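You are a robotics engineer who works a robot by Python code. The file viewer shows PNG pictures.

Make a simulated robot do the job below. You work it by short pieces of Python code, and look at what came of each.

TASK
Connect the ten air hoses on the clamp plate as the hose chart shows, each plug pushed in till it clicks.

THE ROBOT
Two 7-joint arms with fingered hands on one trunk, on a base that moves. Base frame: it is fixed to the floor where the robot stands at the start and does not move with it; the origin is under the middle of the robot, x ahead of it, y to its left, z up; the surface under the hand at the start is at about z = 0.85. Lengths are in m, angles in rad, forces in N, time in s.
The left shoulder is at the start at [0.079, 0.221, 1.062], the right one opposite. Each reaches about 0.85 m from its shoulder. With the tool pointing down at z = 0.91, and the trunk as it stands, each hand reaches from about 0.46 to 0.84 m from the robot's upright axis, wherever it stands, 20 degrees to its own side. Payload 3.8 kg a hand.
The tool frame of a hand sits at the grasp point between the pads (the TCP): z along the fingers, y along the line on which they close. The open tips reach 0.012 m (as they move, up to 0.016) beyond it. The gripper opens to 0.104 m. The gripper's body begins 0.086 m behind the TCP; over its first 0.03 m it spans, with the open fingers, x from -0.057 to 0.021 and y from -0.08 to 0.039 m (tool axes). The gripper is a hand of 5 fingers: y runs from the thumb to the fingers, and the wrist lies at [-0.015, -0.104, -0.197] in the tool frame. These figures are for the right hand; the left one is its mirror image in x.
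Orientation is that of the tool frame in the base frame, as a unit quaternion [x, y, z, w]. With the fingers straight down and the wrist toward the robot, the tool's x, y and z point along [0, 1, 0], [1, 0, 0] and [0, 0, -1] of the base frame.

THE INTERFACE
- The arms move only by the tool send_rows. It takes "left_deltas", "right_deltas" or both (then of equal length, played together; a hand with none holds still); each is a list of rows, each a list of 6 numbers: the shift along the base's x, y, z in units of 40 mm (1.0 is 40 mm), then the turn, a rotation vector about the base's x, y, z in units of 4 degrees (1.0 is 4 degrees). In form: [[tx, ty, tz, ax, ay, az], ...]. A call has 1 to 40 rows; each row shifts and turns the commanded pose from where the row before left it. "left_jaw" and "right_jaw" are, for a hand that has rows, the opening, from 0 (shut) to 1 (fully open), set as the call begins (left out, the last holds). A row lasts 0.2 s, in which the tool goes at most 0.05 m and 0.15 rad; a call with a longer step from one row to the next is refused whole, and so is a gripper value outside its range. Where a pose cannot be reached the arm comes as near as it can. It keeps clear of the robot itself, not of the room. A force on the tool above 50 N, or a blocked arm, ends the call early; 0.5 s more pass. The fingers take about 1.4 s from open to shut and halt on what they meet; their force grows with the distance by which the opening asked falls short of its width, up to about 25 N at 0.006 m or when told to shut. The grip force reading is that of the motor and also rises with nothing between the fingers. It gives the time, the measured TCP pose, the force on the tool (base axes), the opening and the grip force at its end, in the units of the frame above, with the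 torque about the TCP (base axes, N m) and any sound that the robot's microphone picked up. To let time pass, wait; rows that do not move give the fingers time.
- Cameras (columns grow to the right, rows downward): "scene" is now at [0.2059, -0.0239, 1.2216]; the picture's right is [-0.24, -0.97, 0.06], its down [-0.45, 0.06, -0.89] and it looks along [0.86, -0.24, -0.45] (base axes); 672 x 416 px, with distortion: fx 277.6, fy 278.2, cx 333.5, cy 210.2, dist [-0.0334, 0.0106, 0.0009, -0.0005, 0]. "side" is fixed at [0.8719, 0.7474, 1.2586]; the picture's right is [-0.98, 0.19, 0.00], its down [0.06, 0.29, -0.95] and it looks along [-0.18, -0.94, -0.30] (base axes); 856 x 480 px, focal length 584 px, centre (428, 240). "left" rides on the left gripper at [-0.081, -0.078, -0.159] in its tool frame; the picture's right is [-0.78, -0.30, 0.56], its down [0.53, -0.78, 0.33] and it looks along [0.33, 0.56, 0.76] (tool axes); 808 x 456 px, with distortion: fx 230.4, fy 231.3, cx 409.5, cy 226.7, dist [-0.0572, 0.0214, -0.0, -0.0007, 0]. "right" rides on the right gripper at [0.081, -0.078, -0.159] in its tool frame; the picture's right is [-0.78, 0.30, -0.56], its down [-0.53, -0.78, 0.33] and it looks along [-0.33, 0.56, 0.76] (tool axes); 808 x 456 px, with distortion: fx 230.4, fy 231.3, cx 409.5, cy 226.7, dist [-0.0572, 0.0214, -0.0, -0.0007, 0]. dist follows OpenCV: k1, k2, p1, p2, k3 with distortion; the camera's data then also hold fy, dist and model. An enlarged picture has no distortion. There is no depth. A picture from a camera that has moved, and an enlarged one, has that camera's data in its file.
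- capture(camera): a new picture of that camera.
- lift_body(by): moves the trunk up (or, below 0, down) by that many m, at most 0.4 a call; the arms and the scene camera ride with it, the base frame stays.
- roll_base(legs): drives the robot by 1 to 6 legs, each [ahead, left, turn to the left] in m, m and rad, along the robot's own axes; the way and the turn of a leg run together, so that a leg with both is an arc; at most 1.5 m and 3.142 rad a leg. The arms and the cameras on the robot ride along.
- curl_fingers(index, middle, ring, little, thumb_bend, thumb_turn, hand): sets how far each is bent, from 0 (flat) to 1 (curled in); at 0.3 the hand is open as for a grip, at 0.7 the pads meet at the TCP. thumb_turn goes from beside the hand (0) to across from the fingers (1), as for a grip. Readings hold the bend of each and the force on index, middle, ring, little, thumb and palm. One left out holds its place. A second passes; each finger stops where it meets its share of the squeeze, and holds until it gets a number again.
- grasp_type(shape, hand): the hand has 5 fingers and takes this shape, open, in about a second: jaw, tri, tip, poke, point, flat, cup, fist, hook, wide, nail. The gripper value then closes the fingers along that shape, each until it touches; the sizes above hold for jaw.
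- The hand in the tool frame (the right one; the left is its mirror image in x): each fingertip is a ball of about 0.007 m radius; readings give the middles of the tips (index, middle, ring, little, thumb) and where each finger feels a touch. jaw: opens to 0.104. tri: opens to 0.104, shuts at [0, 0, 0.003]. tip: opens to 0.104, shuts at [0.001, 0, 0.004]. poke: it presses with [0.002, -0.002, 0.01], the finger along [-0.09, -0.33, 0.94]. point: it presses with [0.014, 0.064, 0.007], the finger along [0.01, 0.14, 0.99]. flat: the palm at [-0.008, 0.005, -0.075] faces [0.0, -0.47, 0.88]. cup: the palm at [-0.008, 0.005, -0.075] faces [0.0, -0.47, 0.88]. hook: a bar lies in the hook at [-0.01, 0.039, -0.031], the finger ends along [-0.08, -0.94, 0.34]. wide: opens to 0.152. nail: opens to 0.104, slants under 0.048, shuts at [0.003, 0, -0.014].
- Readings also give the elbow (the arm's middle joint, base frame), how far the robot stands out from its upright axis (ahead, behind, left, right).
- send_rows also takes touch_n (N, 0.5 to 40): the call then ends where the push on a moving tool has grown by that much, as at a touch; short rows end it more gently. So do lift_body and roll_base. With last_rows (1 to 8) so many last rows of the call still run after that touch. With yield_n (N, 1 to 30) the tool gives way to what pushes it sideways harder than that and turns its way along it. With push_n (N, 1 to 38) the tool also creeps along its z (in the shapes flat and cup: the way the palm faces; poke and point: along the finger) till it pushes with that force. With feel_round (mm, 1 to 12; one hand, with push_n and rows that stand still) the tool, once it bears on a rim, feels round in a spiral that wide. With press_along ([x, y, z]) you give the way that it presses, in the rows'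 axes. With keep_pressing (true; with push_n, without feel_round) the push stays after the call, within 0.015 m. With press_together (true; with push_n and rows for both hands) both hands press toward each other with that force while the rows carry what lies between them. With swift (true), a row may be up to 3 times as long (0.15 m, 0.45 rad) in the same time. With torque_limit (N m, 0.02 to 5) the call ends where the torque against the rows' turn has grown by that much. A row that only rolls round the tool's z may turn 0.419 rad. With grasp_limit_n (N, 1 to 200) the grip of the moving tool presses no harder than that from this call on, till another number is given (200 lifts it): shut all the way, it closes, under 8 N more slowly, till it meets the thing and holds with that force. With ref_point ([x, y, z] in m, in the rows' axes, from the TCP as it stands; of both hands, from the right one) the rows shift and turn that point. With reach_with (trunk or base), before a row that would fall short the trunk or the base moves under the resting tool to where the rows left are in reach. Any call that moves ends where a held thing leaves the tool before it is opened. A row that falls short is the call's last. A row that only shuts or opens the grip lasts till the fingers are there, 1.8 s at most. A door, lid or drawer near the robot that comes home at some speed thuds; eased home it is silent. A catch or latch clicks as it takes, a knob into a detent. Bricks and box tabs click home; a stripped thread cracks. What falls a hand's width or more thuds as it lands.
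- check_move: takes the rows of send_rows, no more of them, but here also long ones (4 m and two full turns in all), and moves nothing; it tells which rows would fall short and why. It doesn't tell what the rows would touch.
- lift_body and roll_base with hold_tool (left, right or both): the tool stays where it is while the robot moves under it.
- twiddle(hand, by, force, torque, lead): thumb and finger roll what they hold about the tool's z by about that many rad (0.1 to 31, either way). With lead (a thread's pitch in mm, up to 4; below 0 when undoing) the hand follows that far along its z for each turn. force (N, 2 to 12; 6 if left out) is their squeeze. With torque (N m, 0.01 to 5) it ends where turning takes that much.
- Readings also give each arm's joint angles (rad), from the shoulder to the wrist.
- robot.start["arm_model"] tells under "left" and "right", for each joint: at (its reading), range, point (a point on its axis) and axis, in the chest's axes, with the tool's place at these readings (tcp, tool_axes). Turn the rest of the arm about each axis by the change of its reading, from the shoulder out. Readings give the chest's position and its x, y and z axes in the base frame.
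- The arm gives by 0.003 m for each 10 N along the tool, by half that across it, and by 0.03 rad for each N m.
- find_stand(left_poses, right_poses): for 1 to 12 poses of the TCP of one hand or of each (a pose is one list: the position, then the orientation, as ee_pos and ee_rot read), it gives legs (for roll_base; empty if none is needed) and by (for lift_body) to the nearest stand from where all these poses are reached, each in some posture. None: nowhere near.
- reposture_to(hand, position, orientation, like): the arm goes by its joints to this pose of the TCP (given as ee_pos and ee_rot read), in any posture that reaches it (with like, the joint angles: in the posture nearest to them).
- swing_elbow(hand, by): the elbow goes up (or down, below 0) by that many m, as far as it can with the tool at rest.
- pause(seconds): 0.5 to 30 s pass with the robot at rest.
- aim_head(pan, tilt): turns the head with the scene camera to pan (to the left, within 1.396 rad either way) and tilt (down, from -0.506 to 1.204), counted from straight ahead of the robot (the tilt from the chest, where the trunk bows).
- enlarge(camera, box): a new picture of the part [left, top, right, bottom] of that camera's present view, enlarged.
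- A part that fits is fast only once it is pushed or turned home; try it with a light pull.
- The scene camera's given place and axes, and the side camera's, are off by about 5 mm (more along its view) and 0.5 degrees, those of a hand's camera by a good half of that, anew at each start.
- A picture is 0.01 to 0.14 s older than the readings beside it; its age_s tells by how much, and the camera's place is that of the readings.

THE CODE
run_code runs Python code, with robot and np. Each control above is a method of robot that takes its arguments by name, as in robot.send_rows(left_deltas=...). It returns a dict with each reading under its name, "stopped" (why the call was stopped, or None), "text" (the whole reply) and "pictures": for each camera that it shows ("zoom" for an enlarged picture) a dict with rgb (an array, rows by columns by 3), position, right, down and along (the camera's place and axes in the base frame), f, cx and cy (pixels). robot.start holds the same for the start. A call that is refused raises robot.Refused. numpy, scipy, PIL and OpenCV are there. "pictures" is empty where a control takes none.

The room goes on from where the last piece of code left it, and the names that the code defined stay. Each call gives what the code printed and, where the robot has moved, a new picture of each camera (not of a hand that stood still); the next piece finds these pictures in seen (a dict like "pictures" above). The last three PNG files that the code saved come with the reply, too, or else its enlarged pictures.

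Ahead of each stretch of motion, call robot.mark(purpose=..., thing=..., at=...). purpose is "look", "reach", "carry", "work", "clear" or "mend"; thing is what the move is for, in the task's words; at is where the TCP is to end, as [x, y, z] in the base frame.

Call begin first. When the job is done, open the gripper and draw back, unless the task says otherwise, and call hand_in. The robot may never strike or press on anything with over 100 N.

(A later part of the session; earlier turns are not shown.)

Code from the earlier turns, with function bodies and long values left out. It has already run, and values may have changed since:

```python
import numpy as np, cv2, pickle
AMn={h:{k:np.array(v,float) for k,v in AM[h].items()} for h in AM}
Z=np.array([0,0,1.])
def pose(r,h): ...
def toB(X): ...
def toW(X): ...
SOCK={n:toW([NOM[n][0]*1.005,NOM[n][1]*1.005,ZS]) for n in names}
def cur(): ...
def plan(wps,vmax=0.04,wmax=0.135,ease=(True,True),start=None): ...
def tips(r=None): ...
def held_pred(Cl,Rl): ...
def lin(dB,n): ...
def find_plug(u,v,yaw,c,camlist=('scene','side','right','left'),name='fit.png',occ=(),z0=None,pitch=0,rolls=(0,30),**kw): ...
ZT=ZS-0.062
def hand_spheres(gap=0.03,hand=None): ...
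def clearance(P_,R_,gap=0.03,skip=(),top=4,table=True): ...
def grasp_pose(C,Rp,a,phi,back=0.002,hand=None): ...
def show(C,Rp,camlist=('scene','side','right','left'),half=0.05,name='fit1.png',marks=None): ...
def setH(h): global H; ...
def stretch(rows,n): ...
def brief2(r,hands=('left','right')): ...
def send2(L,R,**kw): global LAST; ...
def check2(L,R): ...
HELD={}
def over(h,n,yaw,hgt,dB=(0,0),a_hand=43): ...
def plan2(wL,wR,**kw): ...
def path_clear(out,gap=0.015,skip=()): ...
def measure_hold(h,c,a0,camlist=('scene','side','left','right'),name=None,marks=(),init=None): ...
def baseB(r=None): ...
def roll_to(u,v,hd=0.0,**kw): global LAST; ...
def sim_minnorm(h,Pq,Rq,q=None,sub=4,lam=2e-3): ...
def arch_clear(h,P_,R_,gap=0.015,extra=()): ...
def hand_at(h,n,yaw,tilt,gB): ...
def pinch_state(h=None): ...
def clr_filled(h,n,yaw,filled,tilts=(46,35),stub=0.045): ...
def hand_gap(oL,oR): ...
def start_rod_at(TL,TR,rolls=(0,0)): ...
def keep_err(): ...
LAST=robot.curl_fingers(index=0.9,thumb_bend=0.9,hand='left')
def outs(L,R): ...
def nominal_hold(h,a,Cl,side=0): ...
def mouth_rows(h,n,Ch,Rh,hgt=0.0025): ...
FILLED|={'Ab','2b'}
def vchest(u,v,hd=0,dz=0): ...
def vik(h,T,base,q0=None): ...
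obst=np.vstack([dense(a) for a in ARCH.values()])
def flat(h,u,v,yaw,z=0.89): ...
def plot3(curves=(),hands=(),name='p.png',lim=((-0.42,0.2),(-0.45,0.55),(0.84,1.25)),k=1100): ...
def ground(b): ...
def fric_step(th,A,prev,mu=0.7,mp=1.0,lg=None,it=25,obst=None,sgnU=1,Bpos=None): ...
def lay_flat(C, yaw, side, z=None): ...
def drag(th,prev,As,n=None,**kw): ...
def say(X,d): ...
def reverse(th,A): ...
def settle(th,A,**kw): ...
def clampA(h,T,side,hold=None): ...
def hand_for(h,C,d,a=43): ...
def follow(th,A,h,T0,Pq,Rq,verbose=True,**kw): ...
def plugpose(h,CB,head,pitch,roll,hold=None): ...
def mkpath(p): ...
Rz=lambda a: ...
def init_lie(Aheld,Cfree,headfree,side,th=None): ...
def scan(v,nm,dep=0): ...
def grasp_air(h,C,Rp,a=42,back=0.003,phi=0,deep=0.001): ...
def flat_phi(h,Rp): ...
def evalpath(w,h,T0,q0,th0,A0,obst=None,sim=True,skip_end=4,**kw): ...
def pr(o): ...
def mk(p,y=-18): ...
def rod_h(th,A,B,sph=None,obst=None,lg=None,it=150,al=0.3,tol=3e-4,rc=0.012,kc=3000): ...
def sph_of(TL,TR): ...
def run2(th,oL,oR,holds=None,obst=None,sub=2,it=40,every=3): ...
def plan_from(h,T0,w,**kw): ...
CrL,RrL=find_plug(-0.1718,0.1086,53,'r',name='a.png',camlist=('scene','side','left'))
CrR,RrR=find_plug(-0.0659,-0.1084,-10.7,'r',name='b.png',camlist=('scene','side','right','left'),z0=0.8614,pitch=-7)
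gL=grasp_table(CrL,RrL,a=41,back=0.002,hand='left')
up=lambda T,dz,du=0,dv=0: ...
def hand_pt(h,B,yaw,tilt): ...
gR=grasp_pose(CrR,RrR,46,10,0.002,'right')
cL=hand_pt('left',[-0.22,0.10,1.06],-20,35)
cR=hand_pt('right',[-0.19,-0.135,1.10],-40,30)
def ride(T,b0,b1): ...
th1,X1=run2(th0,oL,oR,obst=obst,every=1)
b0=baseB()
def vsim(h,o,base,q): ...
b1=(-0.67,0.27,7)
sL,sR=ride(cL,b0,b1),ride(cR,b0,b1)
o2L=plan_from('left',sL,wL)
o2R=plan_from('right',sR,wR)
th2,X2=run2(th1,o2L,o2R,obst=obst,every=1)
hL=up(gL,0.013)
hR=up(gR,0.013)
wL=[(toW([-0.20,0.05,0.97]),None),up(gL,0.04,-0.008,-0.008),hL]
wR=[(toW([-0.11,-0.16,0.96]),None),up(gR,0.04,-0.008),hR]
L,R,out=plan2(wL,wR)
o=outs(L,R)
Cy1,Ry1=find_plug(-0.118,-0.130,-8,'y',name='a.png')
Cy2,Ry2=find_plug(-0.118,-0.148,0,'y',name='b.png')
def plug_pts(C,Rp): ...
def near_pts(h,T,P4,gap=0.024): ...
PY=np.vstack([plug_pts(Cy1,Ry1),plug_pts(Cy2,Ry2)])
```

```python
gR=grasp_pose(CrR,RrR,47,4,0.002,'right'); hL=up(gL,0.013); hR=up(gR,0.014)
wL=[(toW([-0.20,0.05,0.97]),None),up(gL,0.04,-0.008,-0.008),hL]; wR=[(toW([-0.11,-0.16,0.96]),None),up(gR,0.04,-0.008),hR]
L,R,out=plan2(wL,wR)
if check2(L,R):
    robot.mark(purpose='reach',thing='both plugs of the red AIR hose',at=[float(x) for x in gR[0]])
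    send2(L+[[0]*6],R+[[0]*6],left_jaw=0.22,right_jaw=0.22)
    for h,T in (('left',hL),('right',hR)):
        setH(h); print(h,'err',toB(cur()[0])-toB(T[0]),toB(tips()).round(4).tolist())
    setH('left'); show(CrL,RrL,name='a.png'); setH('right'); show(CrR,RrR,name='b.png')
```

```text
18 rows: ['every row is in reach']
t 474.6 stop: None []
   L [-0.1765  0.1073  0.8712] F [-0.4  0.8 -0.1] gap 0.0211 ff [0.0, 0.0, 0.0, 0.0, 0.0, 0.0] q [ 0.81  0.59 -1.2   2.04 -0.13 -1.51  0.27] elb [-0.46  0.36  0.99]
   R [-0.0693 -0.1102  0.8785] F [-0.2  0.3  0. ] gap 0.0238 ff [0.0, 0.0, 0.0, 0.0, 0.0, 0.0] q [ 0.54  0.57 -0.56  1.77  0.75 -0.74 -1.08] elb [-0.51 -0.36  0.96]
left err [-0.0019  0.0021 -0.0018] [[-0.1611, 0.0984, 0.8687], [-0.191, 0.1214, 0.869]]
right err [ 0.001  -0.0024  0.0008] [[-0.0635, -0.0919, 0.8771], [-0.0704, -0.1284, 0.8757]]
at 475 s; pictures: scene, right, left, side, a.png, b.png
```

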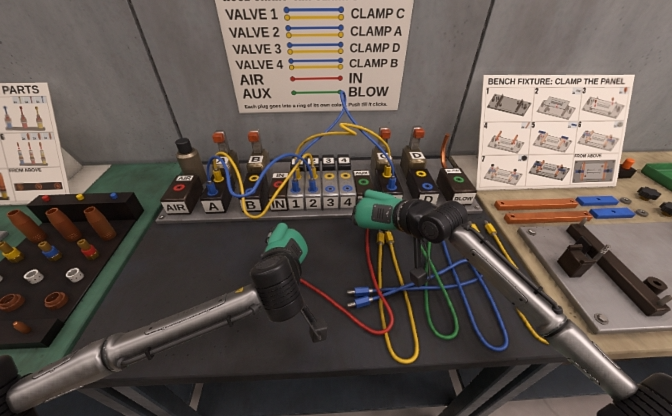

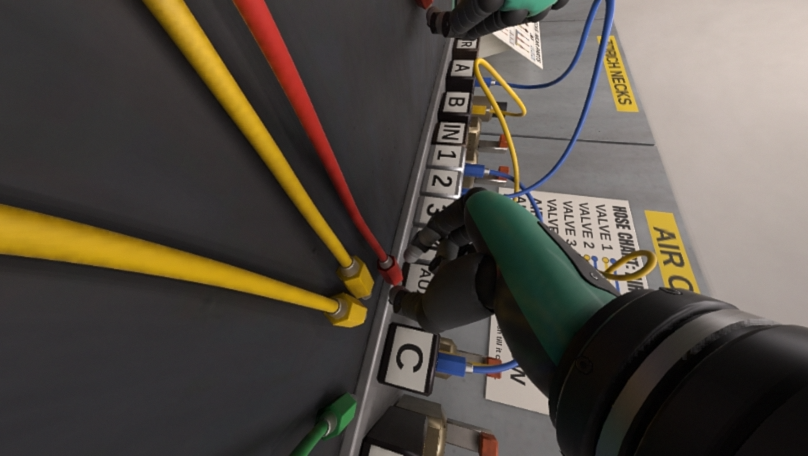

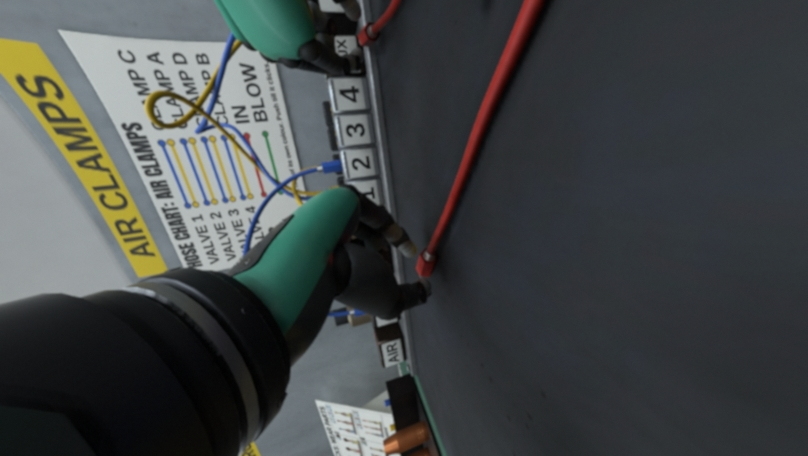

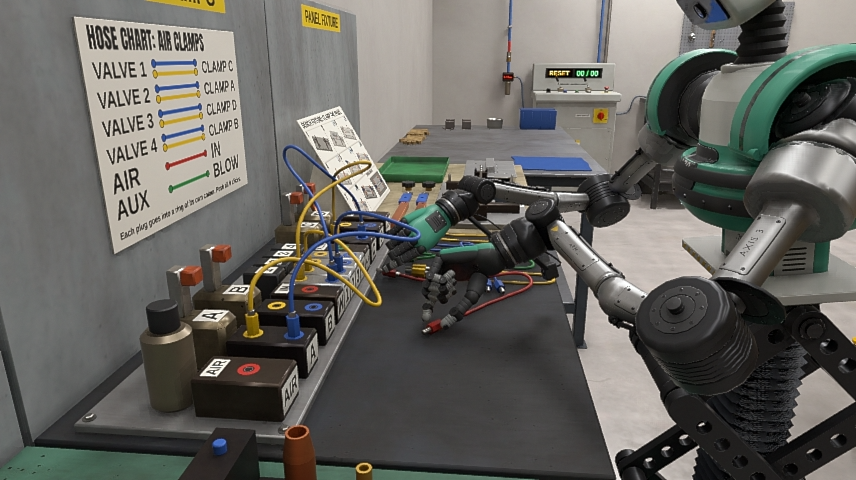

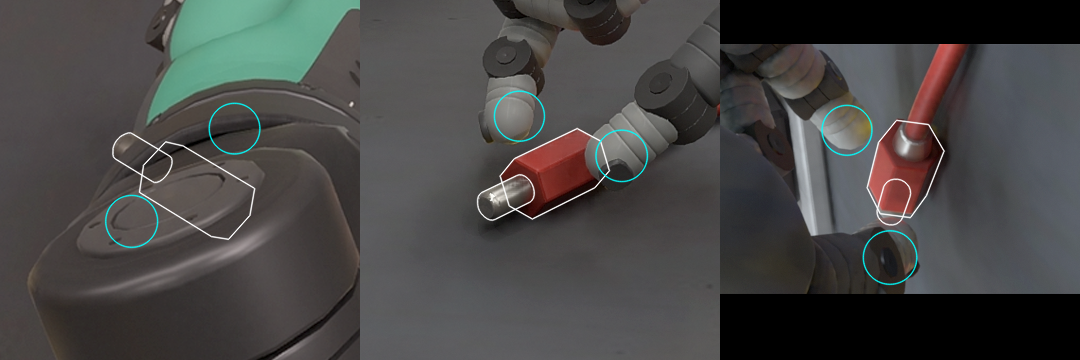

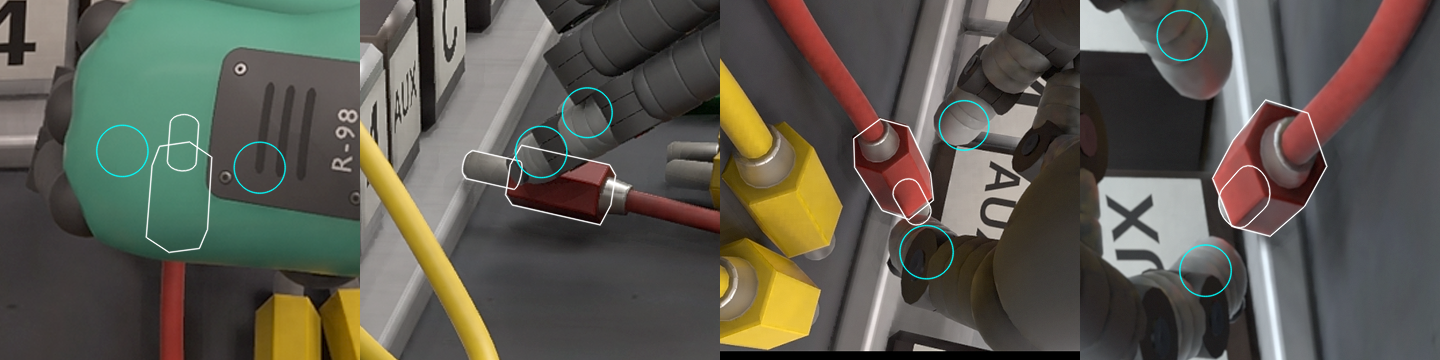

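```python
def down_rows(h,g,hov,k=0.4):
    setH(h); Pc,Rc=cur(); err=Pc-hov[0]; return plan([g],vmax=0.005,ease=(False,False),start=(Pc-k*err,Rc))[0]
L=down_rows('left',gL,hL); R=down_rows('right',gR,hR); print(len(L),len(R))
n=max(len(L),len(R)); L=stretch(L,n)+lin([0,0,-0.003],3)+[[0]*6]
send2(L,R,touch_n=3.0)
for h,T in (('left',gL),('right',gR)):
    setH(h); print(h,'err',toB(cur()[0])-toB(T[0]),toB(tips()).round(4).tolist())
setH('left'); show(CrL,RrL,name='a.png',camlist=('side','left','right'),half=0.035); setH('right'); show(CrR,RrR,name='b.png',camlist=('side','right','left'),half=0.035)
```

```text
3 3
t 476.7 stop: stopped in row 7 (left hand): the force on the tool changed by as much as was asked; the commanded pose now lies on the row's line, as far along as the tool got []
   L [-0.1742  0.104   0.8596] F [-0.3 -0.5  0.6] gap 0.0253 ff [0.3, 0.1, 0.0, 0.1, 0.8, 0.0] q [ 0.8   0.58 -1.21  2.02 -0.15 -1.48  0.28] elb [-0.46  0.36  0.98]
   R [-0.0715 -0.1065  0.8639] F [-0.8 -0.5 -0.1] gap 0.0238 ff [0.0, 0.0, 0.0, 0.1, 0.0, 0.0] q [ 0.52  0.56 -0.57  1.75  0.74 -0.7  -1.09] elb [-0.51 -0.36  0.95]
left err [ 0.0004 -0.0012 -0.0004] [[-0.1582, 0.0951, 0.8576], [-0.1884, 0.1183, 0.8586]]
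right err [-0.0012  0.0013  0.0002] [[-0.0657, -0.0882, 0.8625], [-0.0727, -0.1247, 0.8611]]
at 477 s; pictures: scene, right, left, side, a.png, b.png
```

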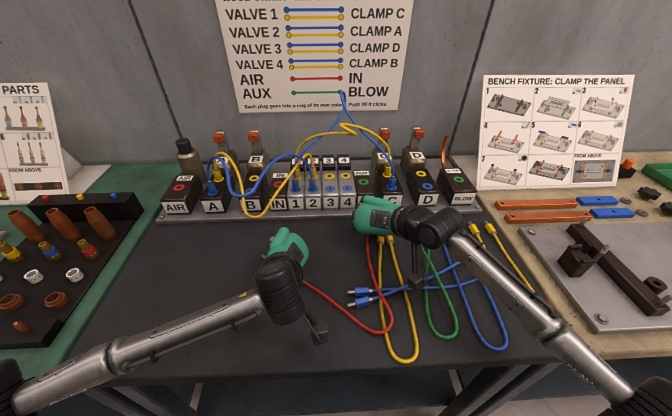

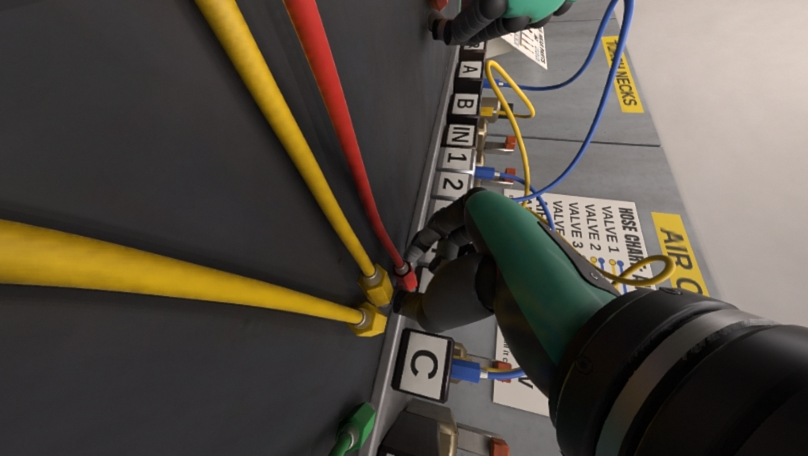

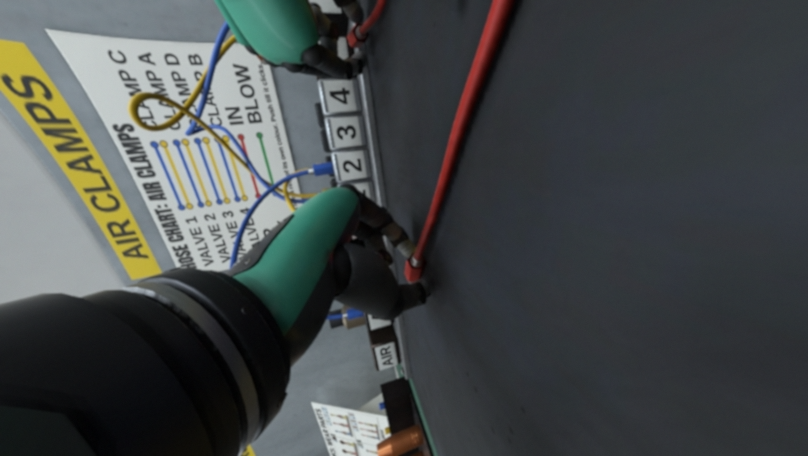

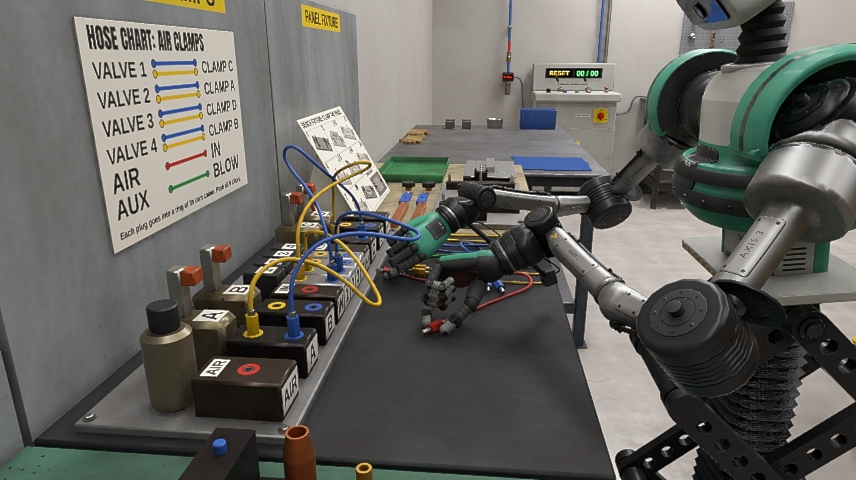

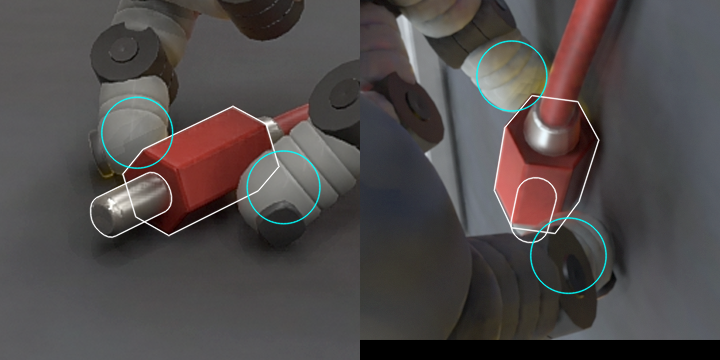

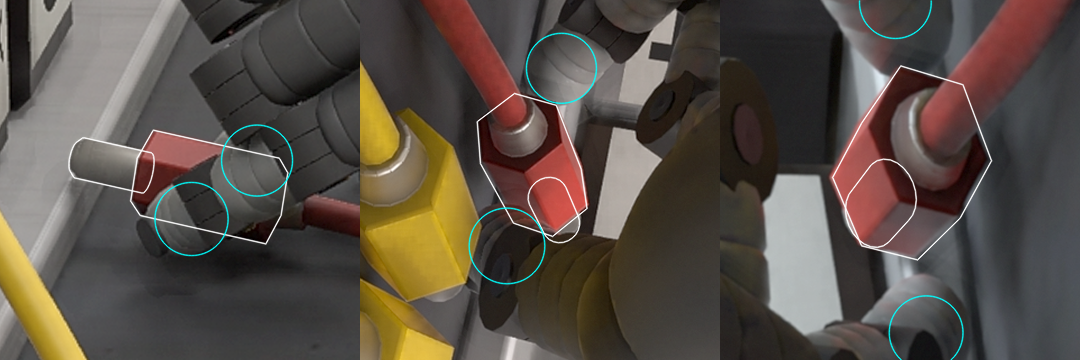

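```python
send2(lin([0,0.0003,-0.001],1)+[[0]*6]*6,lin([0.0008,-0.0008,0],1)+[[0]*6]*6,left_jaw=0.0,right_jaw=0.0,grasp_limit_n=22)
for h in ('left','right'): pinch_state(h); print(LAST.get(h+'_touch'))
keep_err()
ChL,RhL=measure_hold('left','r',41,camlist=('side','left'),init=(CrL,RrL),name='a.png')
ChR,RhR=measure_hold('right','r',47,camlist=('side','left','right'),init=(CrR,RrR),name='b.png')
```

```text
t 478.6 stop: None []
   L [-0.1752  0.1064  0.8607] F [ 0.9 -0.9  3.1] gap 0.0076 ff [23.7, 0.0, 0.0, 0.0, 20.2, 0.0] q [ 0.8   0.58 -1.21  2.02 -0.16 -1.48  0.28] elb [-0.47  0.36  0.98]
   R [-0.0704 -0.1088  0.8657] F [-0.2  0.  -0.2] gap 0.0109 ff [19.7, 0.1, 0.1, 0.1, 19.8, 0.1] q [ 0.52  0.56 -0.57  1.75  0.74 -0.7  -1.09] elb [-0.51 -0.36  0.95]
   left pinch: tips dx -0.0004 dy 0.0242 dz 0.0011 force 23.7 20.2
[[-0.0006, 0.0086, 0.0051], None, None, None, [-0.0007, -0.0072, 0.0027]]
   right pinch: tips dx 0.0023 dy 0.0224 dz 0.0026 force 19.7 19.8
[[0.002, 0.0094, 0.0039], None, None, None, [0.0, -0.0056, 0.0017]]
held: Cl [0.001  0.002  0.0053] a -42.5 side -3.0 axisB [0.5552 0.8313 0.0275] tipB [-0.1553  0.1322  0.8587] grip at -0.0021 [44, 34] [ 0.  -0.  -0.1 -0. ] 0.64
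held: Cl [0.0012 0.0026 0.0048] a 46.3 side 0.3 axisB [ 0.9781 -0.1795  0.1053] tipB [-0.0397 -0.1115  0.8648] grip at -0.0012 [41, 51, 32] [-0.   0.5 -0.3 -0.3  0.  -0.3] 0.58
at 479 s; pictures: scene, right, left, side, a.png, b.png
```

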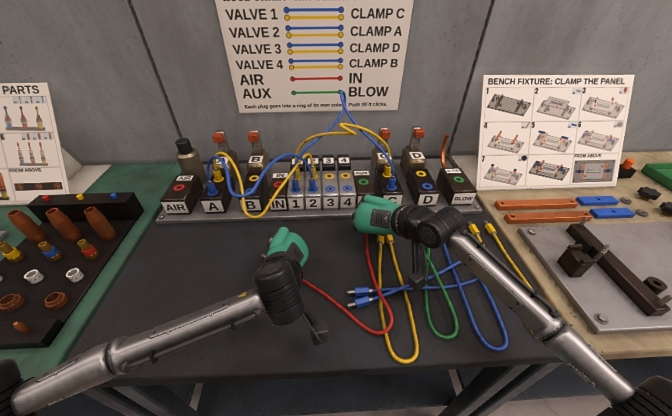

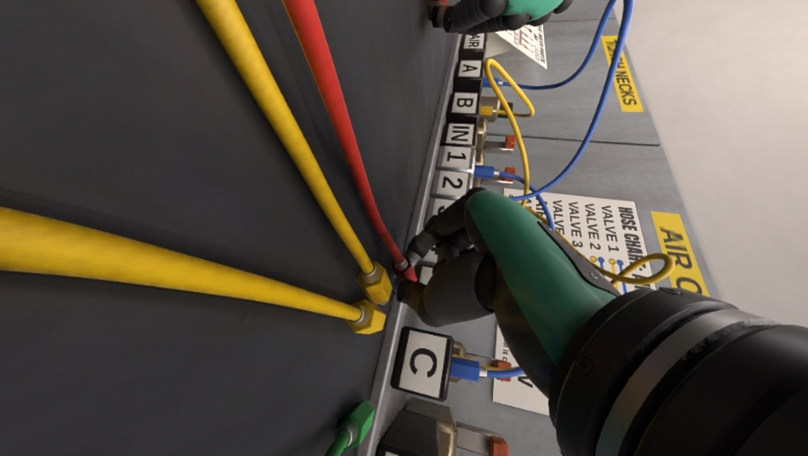

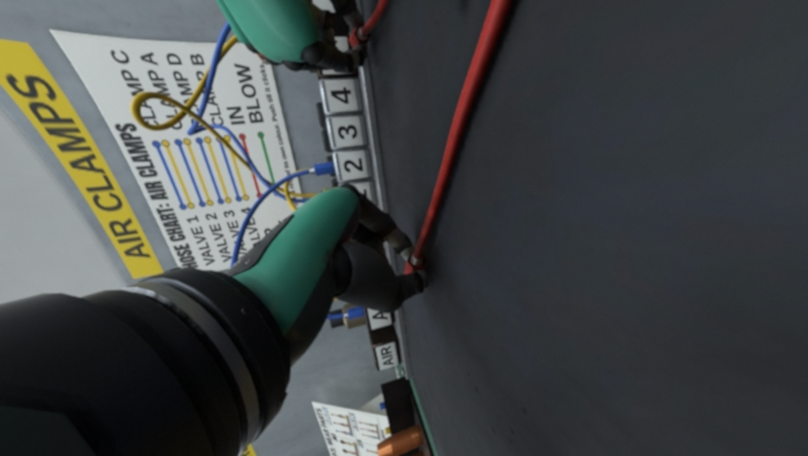

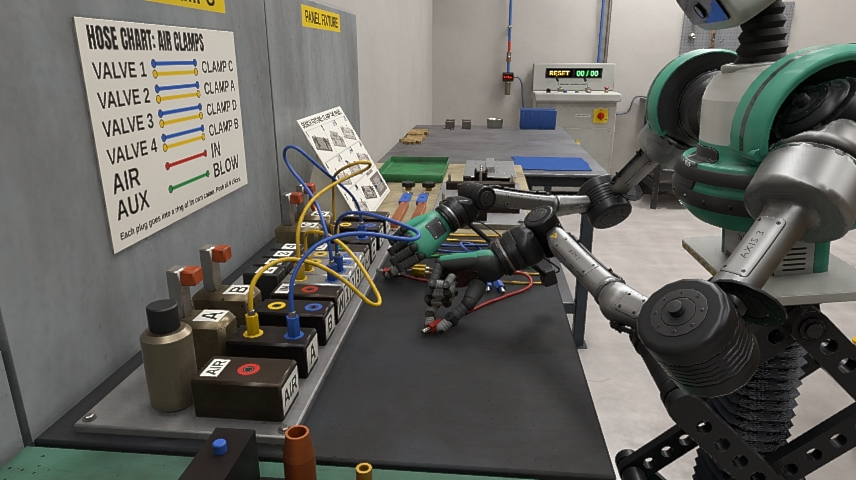

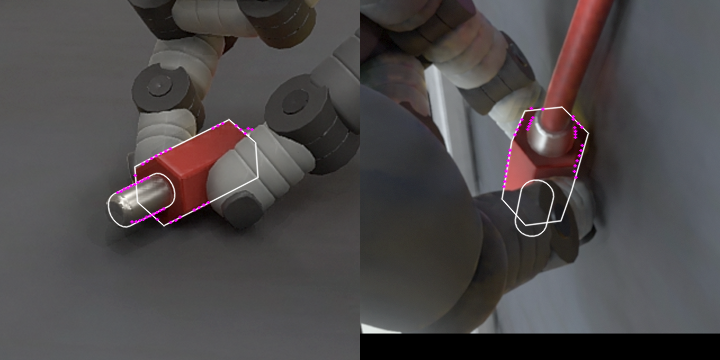

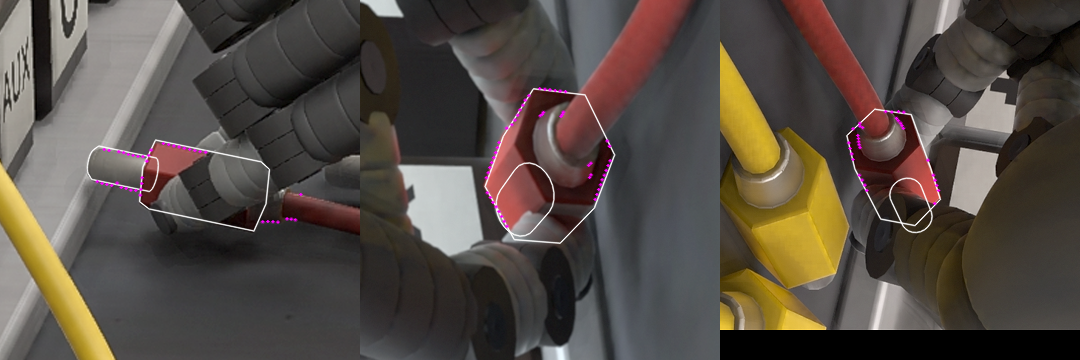

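```python
TL,TR=pose(LAST,'left'),pose(LAST,'right')
th0=start_rod_at(up(TL,0.002),up(TR,0.002))
def pp(h,CB,head,pitch,roll): return plugpose(h,CB,head,pitch,roll,HELD[h])
cL=hand_pt('left',[-0.22,0.10,1.06],-20,35); cR=hand_pt('right',[-0.19,-0.135,1.10],-40,30)
opts={
'plain':([up(TL,0.02,-0.003),(toW([-0.215,0.10,0.94]),None),cL],[up(TR,0.025,-0.005),(toW([-0.13,-0.125,0.98]),None),cR]),
'roll30':([up(TL,0.02,-0.003),pp('left',[-0.205,0.10,0.93],45,15,30),cL],[up(TR,0.025,-0.005),(toW([-0.13,-0.125,0.98]),None),cR]),
'roll45':([up(TL,0.02,-0.003),pp('left',[-0.205,0.10,0.94],40,20,45),cL],[up(TR,0.025,-0.005),(toW([-0.13,-0.125,0.98]),None),cR]),
'roll45b':([up(TL,0.02,-0.003),pp('left',[-0.205,0.10,0.94],40,20,45),cL],[up(TR,0.025,-0.005),pp('right',[-0.12,-0.125,0.97],-25,35,30),cR]),
}
res={}
for k,(wl,wr) in opts.items():
    oL=plan_from('left',TL,wl); oR=plan_from('right',TR,wr); print(k,len(oL[0]),len(oR[0]))
    res[k]=run2(th0,oL,oR,obst=obst,every=1)
    for h,o in (('left',oL),('right',oR)):
        setH(h); Q=sim_minnorm(h,o[1],o[2]); print('     ',h,'q6',Q[:,5].min().round(2),Q[:,5].max().round(2),'q4',Q[:,3].max().round(2),'q2',Q[:,1].min().round(2),min(arch_clear(h,P_,R_) for P_,R_ in zip(o[1],o[2])),min(clearance(P_,R_,0.015,top=2)[0] for P_,R_ in list(zip(o[1],o[2]))[2:]))
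```

```text
plain 16 20
   myL [4, 4, 6, 7, 8, 9, 10, 11, 11, 11, 10, 9, 8, 7, 6, 5, 5, 4, 4, 4] myR [3, 4, 5, 6, 6, 7, 8, 8, 8, 7, 5, 4, 3, 2, 1, 1, 1, 1, 2, 2] end [-2.0, 4.0, 8.0, 6.0, 2.0, 12.0] U [-0.35 -0.02  1.22] contact 0
      left q6 -1.83 -1.52 q4 2.4 q2 0.36 (0.036, 'Ab', 'mid2') (0.0349, 'table', 'thT')
      right q6 -2.01 -0.75 q4 2.29 q2 -0.32 (0.071, '1y', 'litE') (0.0412, 'valves', 'idxT')
roll30 18 20
   myL [4, 5, 6, 7, 8, 9, 10, 11, 11, 10, 9, 9, 8, 7, 6, 6, 5, 5, 4, 4] myR [3, 4, 5, 5, 6, 7, 8, 8, 8, 7, 5, 4, 3, 2, 1, 1, 1, 1, 2, 2] end [-2.0, 4.0, 8.0, 6.0, 2.0, 12.0] U [-0.35 -0.02  1.22] contact 0
      left q6 -1.68 -1.07 q4 2.46 q2 0.59 (0.04, 'Ab', 'mid2') (0.035, 'table', 'thT')
      right q6 -2.01 -0.75 q4 2.29 q2 -0.32 (0.071, '1y', 'litE') (0.0412, 'valves', 'idxT')
roll45 19 20
   myL [4, 5, 6, 7, 8, 9, 9, 10, 10, 9, 9, 8, 8, 7, 6, 5, 5, 5, 4, 4] myR [3, 4, 5, 5, 6, 7, 8, 8, 9, 7, 6, 4, 3, 2, 1, 1, 1, 1, 2, 2] end [-2.0, 4.0, 8.0, 6.0, 2.0, 12.0] U [-0.35 -0.02  1.22] contact 0
      left q6 -1.63 -0.88 q4 2.49 q2 0.59 (0.042, 'Ab', 'mid2') (0.0317, 'table', 'thT')
      right q6 -2.01 -0.75 q4 2.29 q2 -0.32 (0.071, '1y', 'litE') (0.0412, 'valves', 'idxT')
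roll45b 19 21
   myL [4, 5, 5, 6, 7, 8, 9, 9, 9, 8, 8, 8, 7, 7, 6, 6, 5, 5, 5, 4, 4] myR [3, 4, 6, 7, 9, 11, 12, 13, 12, 11, 9, 8, 7, 5, 4, 3, 2, 2, 2, 2, 2] end [-2.0, 4.0, 8.0, 6.0, 2.0, 12.0] U [-0.35 -0.02  1.22] contact 0
      left q6 -1.63 -0.88 q4 2.49 q2 0.59 (0.042, 'Ab', 'mid2') (0.0317, 'table', 'thT')
      right q6 -2.01 -0.75 q4 2.3 q2 0.15 (0.068, '1y', 'litE') (0.0427, 'valves', 'idxT')
at 479 s; pictures: none, as the robot has not moved
```

```python
b0=baseB(); b1=(-0.665,0.27,7)
for dz,tiltR,zR in ((0,30,1.10),(0,40,1.085),(0.06,36,1.09),(0.09,36,1.09)):
    cL=hand_pt('left',[-0.22,0.11,1.05],-20,38); cR=hand_pt('right',[-0.19,-0.145,zR],-40,tiltR)
    wl=[up(TL,0.02,-0.003),pp('left',[-0.205,0.11,0.94],42,20,40),cL]; wr=[up(TR,0.025,-0.005),(toW([-0.13,-0.13,0.98]),None),cR]
    oL=plan_from('left',TL,wl); oR=plan_from('right',TR,wr); sL,sR=ride(cL,b0,b1),ride(cR,b0,b1)
    wL=[hand_at('left','AIR',-15,42,[-0.03,0,0.13]),hand_at('left','AIR',-15,43,[0,0,0.04])]
    wR=[hand_at('right','IN',-100,46,[-0.02,0,0.14]),hand_at('right','IN',-107,44,[0,0,0.04])]
    o2L=plan_from('left',sL,wL); o2R=plan_from('right',sR,wR); print('dz',dz,tiltR,zR)
    for h,o,o2 in (('left',oL,o2L),('right',oR,o2R)):
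        A=vsim(h,o,(*b0,dz),np.array(LAST[h+'_joint angles'])); B=vsim(h,o2,(*b1,dz),A[-1,:7]); Q=np.vstack([A,B])
        print('   ',h,'q6min',A[:,5].min().round(2),B[:,5].min().round(2),'q4',Q[:,3].max().round(2),Q[:,3].min().round(2),'q2',Q[:,1].min().round(2),'q7',Q[:,6].max().round(2),'err',Q[:,7].max().round(4),'end',B[-1,:7].round(2))
```

```text
dz 0 30 1.1
    left q6min -1.49 -1.23 q4 2.49 1.21 q2 0.38 q7 1.76 err 0.0 end [ 1.18  0.38 -0.99  1.21  0.94 -0.78  1.07]
    right q6min -1.61 -2.01 q4 2.3 1.15 q2 -0.08 q7 2.35 err 0.0038 end [ 0.91 -0.08 -0.31  1.15 -0.82 -1.79  2.28]
dz 0 40 1.085
    left q6min -1.49 -1.23 q4 2.49 1.21 q2 0.38 q7 1.76 err 0.0 end [ 1.18  0.38 -0.99  1.21  0.94 -0.78  1.07]
    right q6min -1.49 -1.95 q4 2.4 1.15 q2 -0.08 q7 2.28 err 0.0 end [ 0.91 -0.08 -0.31  1.15 -0.82 -1.79  2.28]
dz 0.06 36 1.09
    left q6min -1.35 -1.21 q4 2.43 1.12 q2 0.34 q7 1.67 err 0.0 end [ 1.09  0.34 -0.98  1.12  0.92 -0.67  1.  ]
    right q6min -1.53 -1.81 q4 2.39 1.06 q2 -0.07 q7 2.41 err 0.0 end [ 0.86 -0.07 -0.34  1.06 -0.78 -1.71  2.41]
dz 0.09 36 1.09
    left q6min -1.28 -1.18 q4 2.4 1.06 q2 0.32 q7 1.6 err 0.0 end [ 1.06  0.32 -0.99  1.06  0.92 -0.61  0.95]
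    right q6min -1.54 -1.74 q4 2.38 0.99 q2 -0.06 q7 2.48 err 0.0 end [ 0.85 -0.06 -0.37  0.99 -0.76 -1.66  2.48]
at 479 s; pictures: none, as the robot has not moved
```

```python
cL=hand_pt('left',[-0.215,0.14,1.02],-20,40); cR=hand_pt('right',[-0.19,-0.135,1.085],-40,40)
wl=[up(TL,0.02,-0.003),pp('left',[-0.20,0.115,0.935],42,20,40),cL]; wr=[up(TR,0.025,-0.005),(toW([-0.13,-0.125,0.98]),None),cR]
L,R,out=plan2(wl,wr); o=outs(L,R); th1,X1=run2(th0,o[0],o[1],obst=obst,every=1)
for h,oo in zip(('left','right'),o):
    setH(h); Q=sim_minnorm(h,oo[1],oo[2]); print(h,'q6',Q[:,5].min().round(2),Q[:,5].max().round(2),'q4',Q[:,3].max().round(2),'q2',Q[:,1].min().round(2),min(arch_clear(h,P_,R_) for P_,R_ in zip(oo[1],oo[2])))
ok=check2(L,R); path_clear(o)
```

```text
myL [4, 5, 6, 7, 8, 9, 10, 10, 10, 10, 9, 9, 8, 8, 7, 7, 7, 7, 7, 7] myR [3, 4, 5, 6, 6, 7, 8, 9, 8, 7, 6, 5, 5, 4, 4, 4, 4, 5, 6, 6] end [-3.0, 7.0, 8.0, 7.0, 6.0, 13.0] U [-0.35  0.    1.15] contact 0
left q6 -1.52 -0.9 q4 2.47 q2 0.59 (0.035, 'Ab', 'idx2')
right q6 -1.88 -0.75 q4 2.39 q2 -0.32 (0.072, '1y', 'litE')
20 rows: ['every row is in reach']
left [(0.1194, 'plate', 'idxT')]
right [(0.029, 'plate', 'idxT')]
at 479 s; pictures: scene, side
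```

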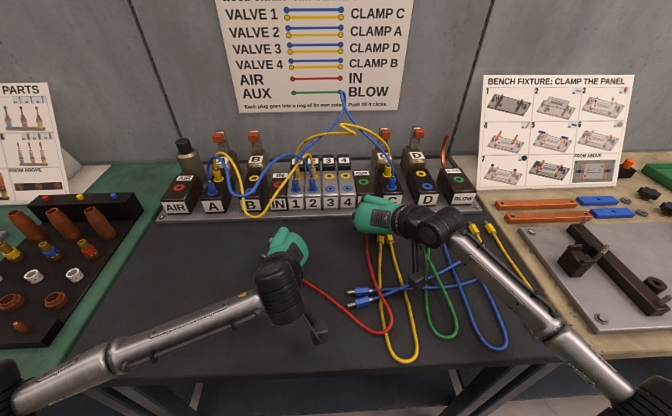

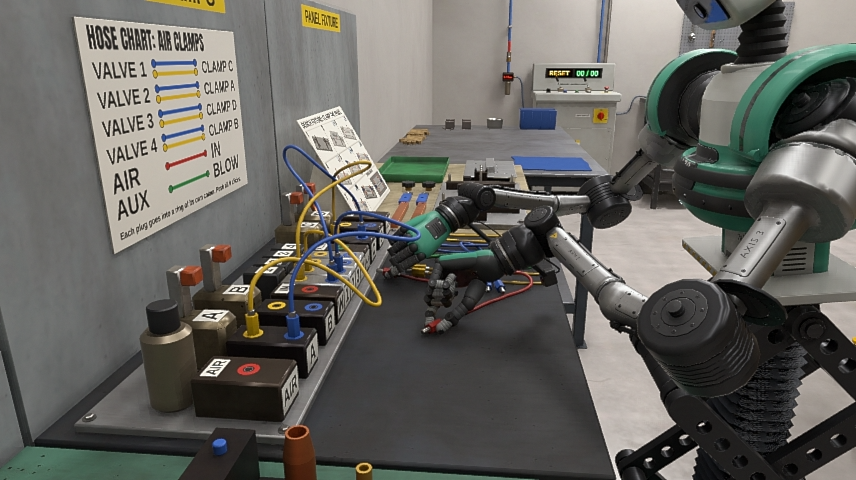

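```python
cL=hand_pt('left',[-0.215,0.135,1.03],-20,35); cR=hand_pt('right',[-0.19,-0.135,1.085],-40,36)
wl=[up(TL,0.02,-0.003),pp('left',[-0.20,0.115,0.935],42,20,40),cL]; wr=[up(TR,0.025,-0.005),(toW([-0.13,-0.125,0.98]),None),cR]
L,R,out=plan2(wl,wr); o=outs(L,R); th1,X1=run2(th0,o[0],o[1],obst=obst,every=2)
if check2(L,R):
    robot.mark(purpose='carry',thing='red hose from AIR to IN',at=[float(x) for x in SOCK['IN']+Z*0.04])
    send2(L,R,left_jaw=0.0,right_jaw=0.0,grasp_limit_n=24)
    for h in ('left','right'): pinch_state(h)
    keep_err()
    setH('left'); ChL,RhL=measure_hold('left','r',41,camlist=('scene','side','left'),init=held_pred(*HELD['left']),name='a.png')
    setH('right'); ChR,RhR=measure_hold('right','r',47,camlist=('scene','side','right'),init=held_pred(*HELD['right']),name='b.png')
```

```text
myL [4, 6, 8, 9, 10, 9, 8, 7, 6, 6] myR [3, 5, 6, 8, 9, 7, 5, 3, 4, 5] end [-3.0, 6.0, 8.0, 7.0, 5.0, 13.0] U [-0.35 -0.    1.16] contact 0
20 rows: ['every row is in reach']
t 483.1 stop: None []
   L [-0.2146  0.1366  1.0307] F [-0.3 -0.2 -0.1] gap 0.0094 ff [10.7, 0.0, 0.0, 0.0, 10.7, 0.1] q [ 0.63  0.96 -0.42  2.4   0.78 -1.39  1.51] elb [-0.53  0.46  1.04]
   R [-0.1908 -0.1344  1.0859] F [ 0.3  0.3 -0.3] gap 0.0107 ff [21.5, 0.0, 0.0, 0.0, 21.5, 0.0] q [ 0.66  0.22 -0.25  2.36  0.1  -2.    1.26] elb [-0.46 -0.28  0.95]
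   left pinch: tips dx -0.0004 dy 0.0242 dz 0.0011 force 10.7 10.7
   right pinch: tips dx 0.0013 dy 0.0230 dz 0.0021 force 21.5 21.5
held: Cl [0.0004 0.0005 0.0048] a -44.5 side 1.1 axisB [-0.0373  0.161  -0.9863] tipB [-0.2143  0.139   0.9989] grip at -0.0017 [40, 32, 36] [-0.7 -0.3 -0.3  0.1  0.8  0.5] 0.69
held: Cl [0.0003 0.0023 0.0039] a 51.6 side 0.9 axisB [-0.1568 -0.2156 -0.9638] tipB [-0.1917 -0.14    1.0559] grip at -0.0013 [39, 57, 36] [-0.1 -0.2 -0.5 -0.3  0.2  0.7] 0.56
at 484 s; pictures: scene, right, left, side, a.png, b.png
```

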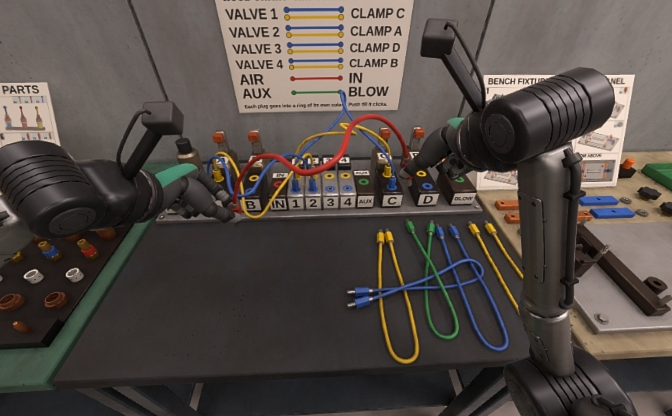

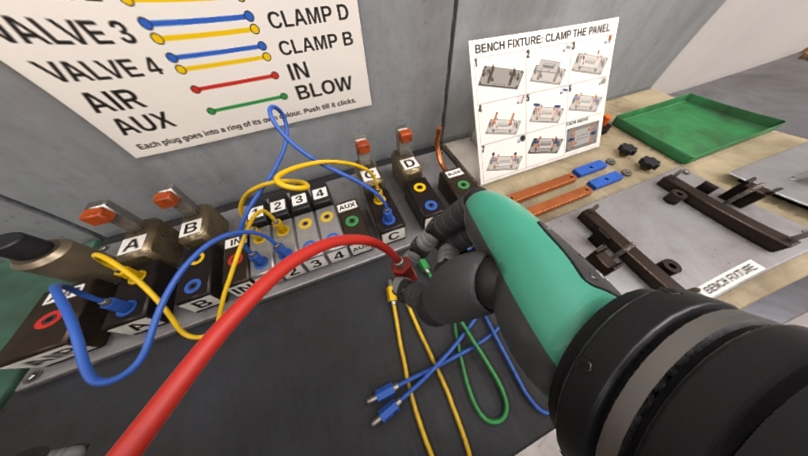

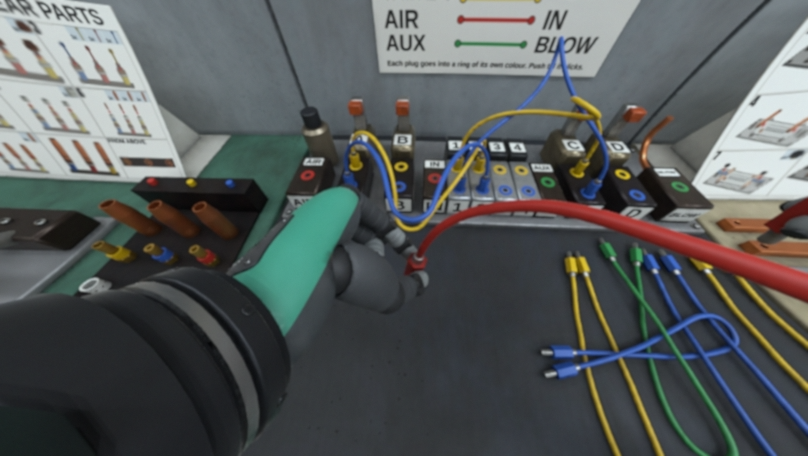

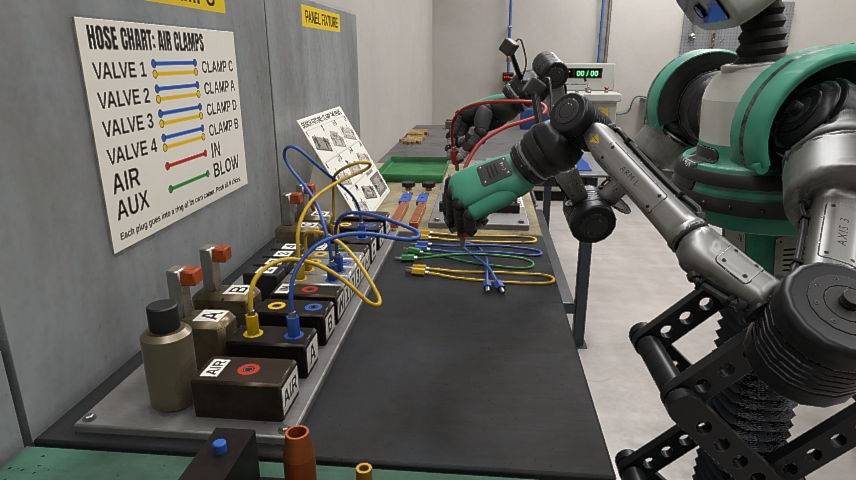

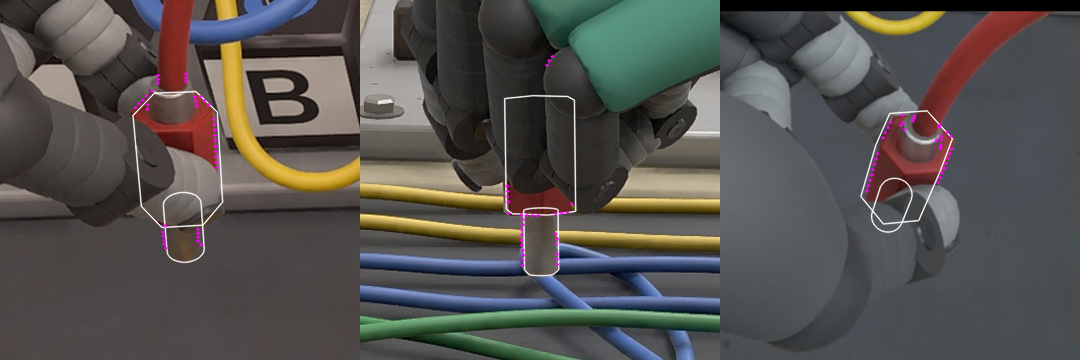

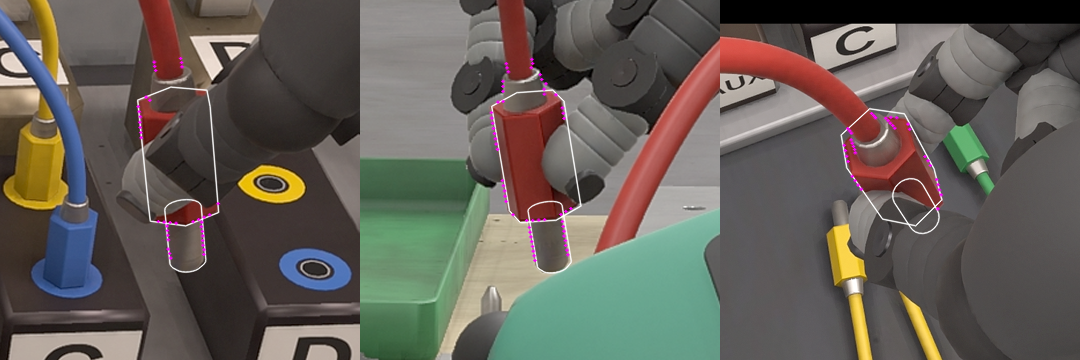

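```python
roll_to(-0.682,0.275,5.0)
brief2(LAST)
for h in ('left','right'): pinch_state(h)
```

```text
base [-0.6796  0.2682  4.6705] None 486.4 []
t 486.4 stop: None []
   L [-0.2299  0.4445  1.0309] F [-0.6  0.6 -1.7] gap 0.0094 ff [10.9, 0.0, 0.1, 0.1, 10.8, 0.0] q [ 0.63  0.96 -0.42  2.4   0.78 -1.39  1.51] elb [-0.56  0.74  1.04]
   R [-0.1859  0.1753  1.0867] F [-0.9  0.4 -0.5] gap 0.0107 ff [21.5, 0.0, 0.0, 0.0, 21.5, 0.0] q [ 0.66  0.22 -0.25  2.36  0.1  -1.99  1.26] elb [-0.44  0.02  0.94]
   left pinch: tips dx -0.0004 dy 0.0242 dz 0.0011 force 10.9 10.8
   right pinch: tips dx 0.0013 dy 0.0230 dz 0.0021 force 21.5 21.5
at 486 s; pictures: scene, right, left, side
```

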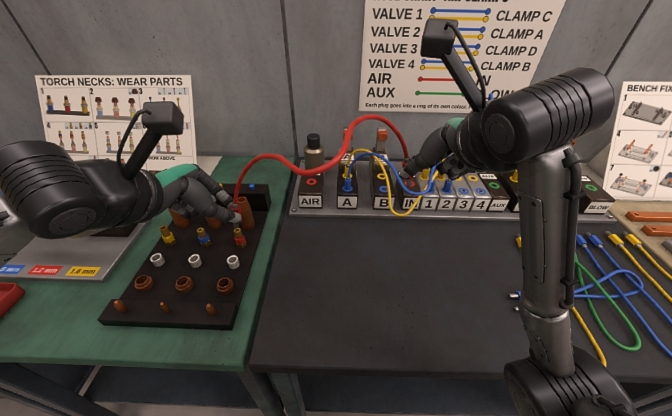

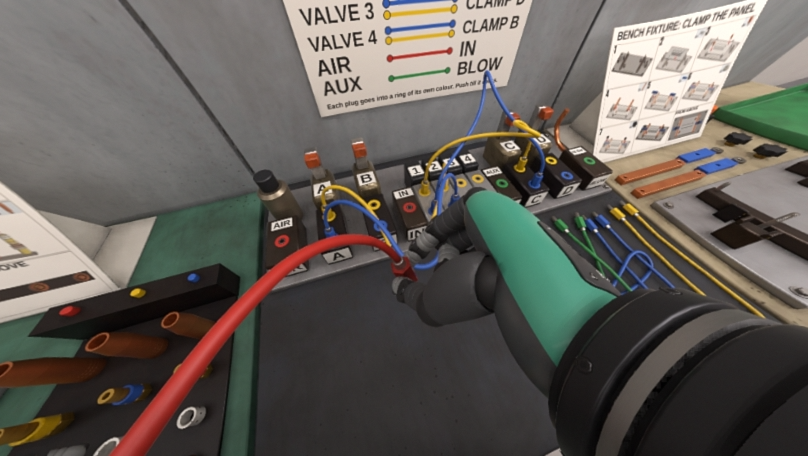

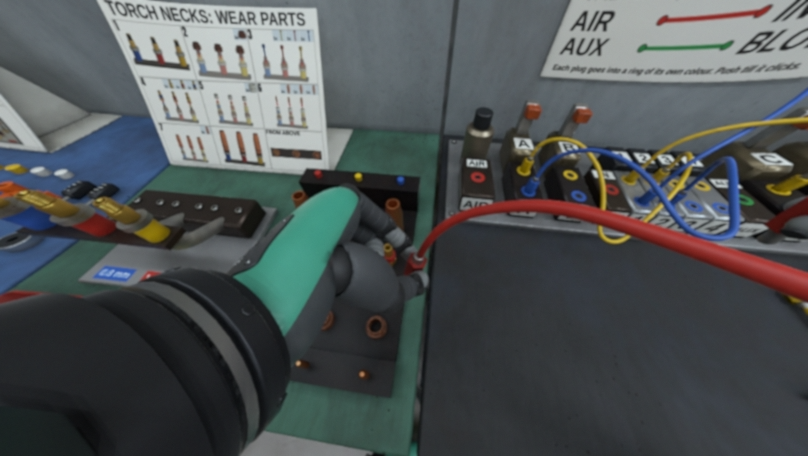

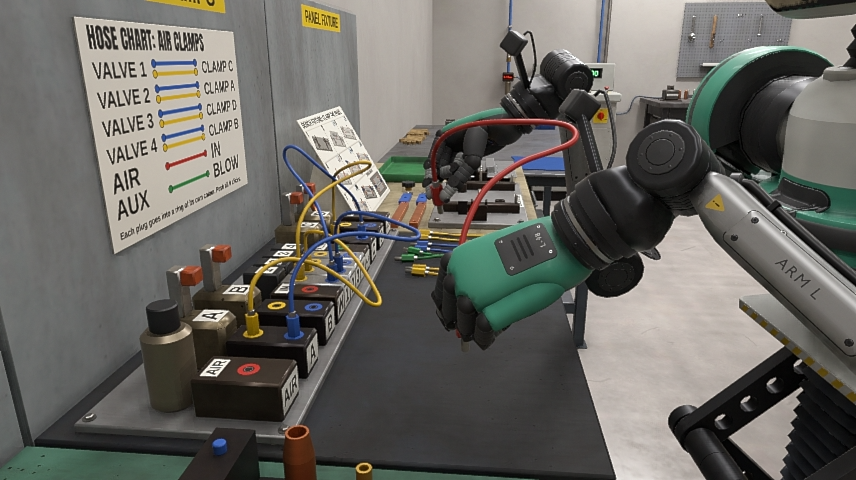

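```python
th1=start_th=th1
TL,TR=pose(LAST,'left'),pose(LAST,'right')
eL=over('left','AIR',-15,0.012,a_hand=43); mL=over('left','AIR',-17,0.07,dB=(-0.05,0.02),a_hand=41)
eR=hand_pt('right',[-0.06,0.125,1.085],-55,42)
L,R,out=plan2([mL,eL],[eR]); o=outs(L,R); th2,X2=run2(th1,o[0],o[1],obst=obst,every=1)
for h,oo in zip(('left','right'),o):
    setH(h); Q=sim_minnorm(h,oo[1],oo[2]); print(h,'q6',Q[:,5].min().round(2),Q[:,5].max().round(2),'q4',Q[:,3].max().round(2),'q2',Q[:,1].min().round(2),Q[-1].round(2),min(arch_clear(h,P_,R_) for P_,R_ in zip(oo[1],oo[2])))
ok=check2(L,R); path_clear(o); print(hand_gap(*o))
```

```text
myL [5, 5, 4, 4, 3, 3, 2, 2, 2, 2] myR [4, 4, 5, 5, 5, 6, 7, 8, 9, 10] end [-3.0, 2.0, 8.0, 5.0, 10.0, 14.0] U [-0.15  0.32  1.13] contact 0
left q6 -1.39 -0.89 q4 2.34 q2 0.28 [ 1.08  0.28 -0.72  1.14  0.82 -0.89  0.92] (0.077, 'Ab', 'thT')
right q6 -1.99 -1.76 q4 2.35 q2 0.21 [ 0.78  0.21 -0.23  1.98 -0.11 -1.76  1.43] (0.025, 'Ab', 'idxT')
10 rows: ['every row is in reach']
left [(0.0244, 'nozz', 'litE')]
right [(0.1449, 'plug1b', 'idxT')]
0.187
at 487 s; pictures: scene, side
```

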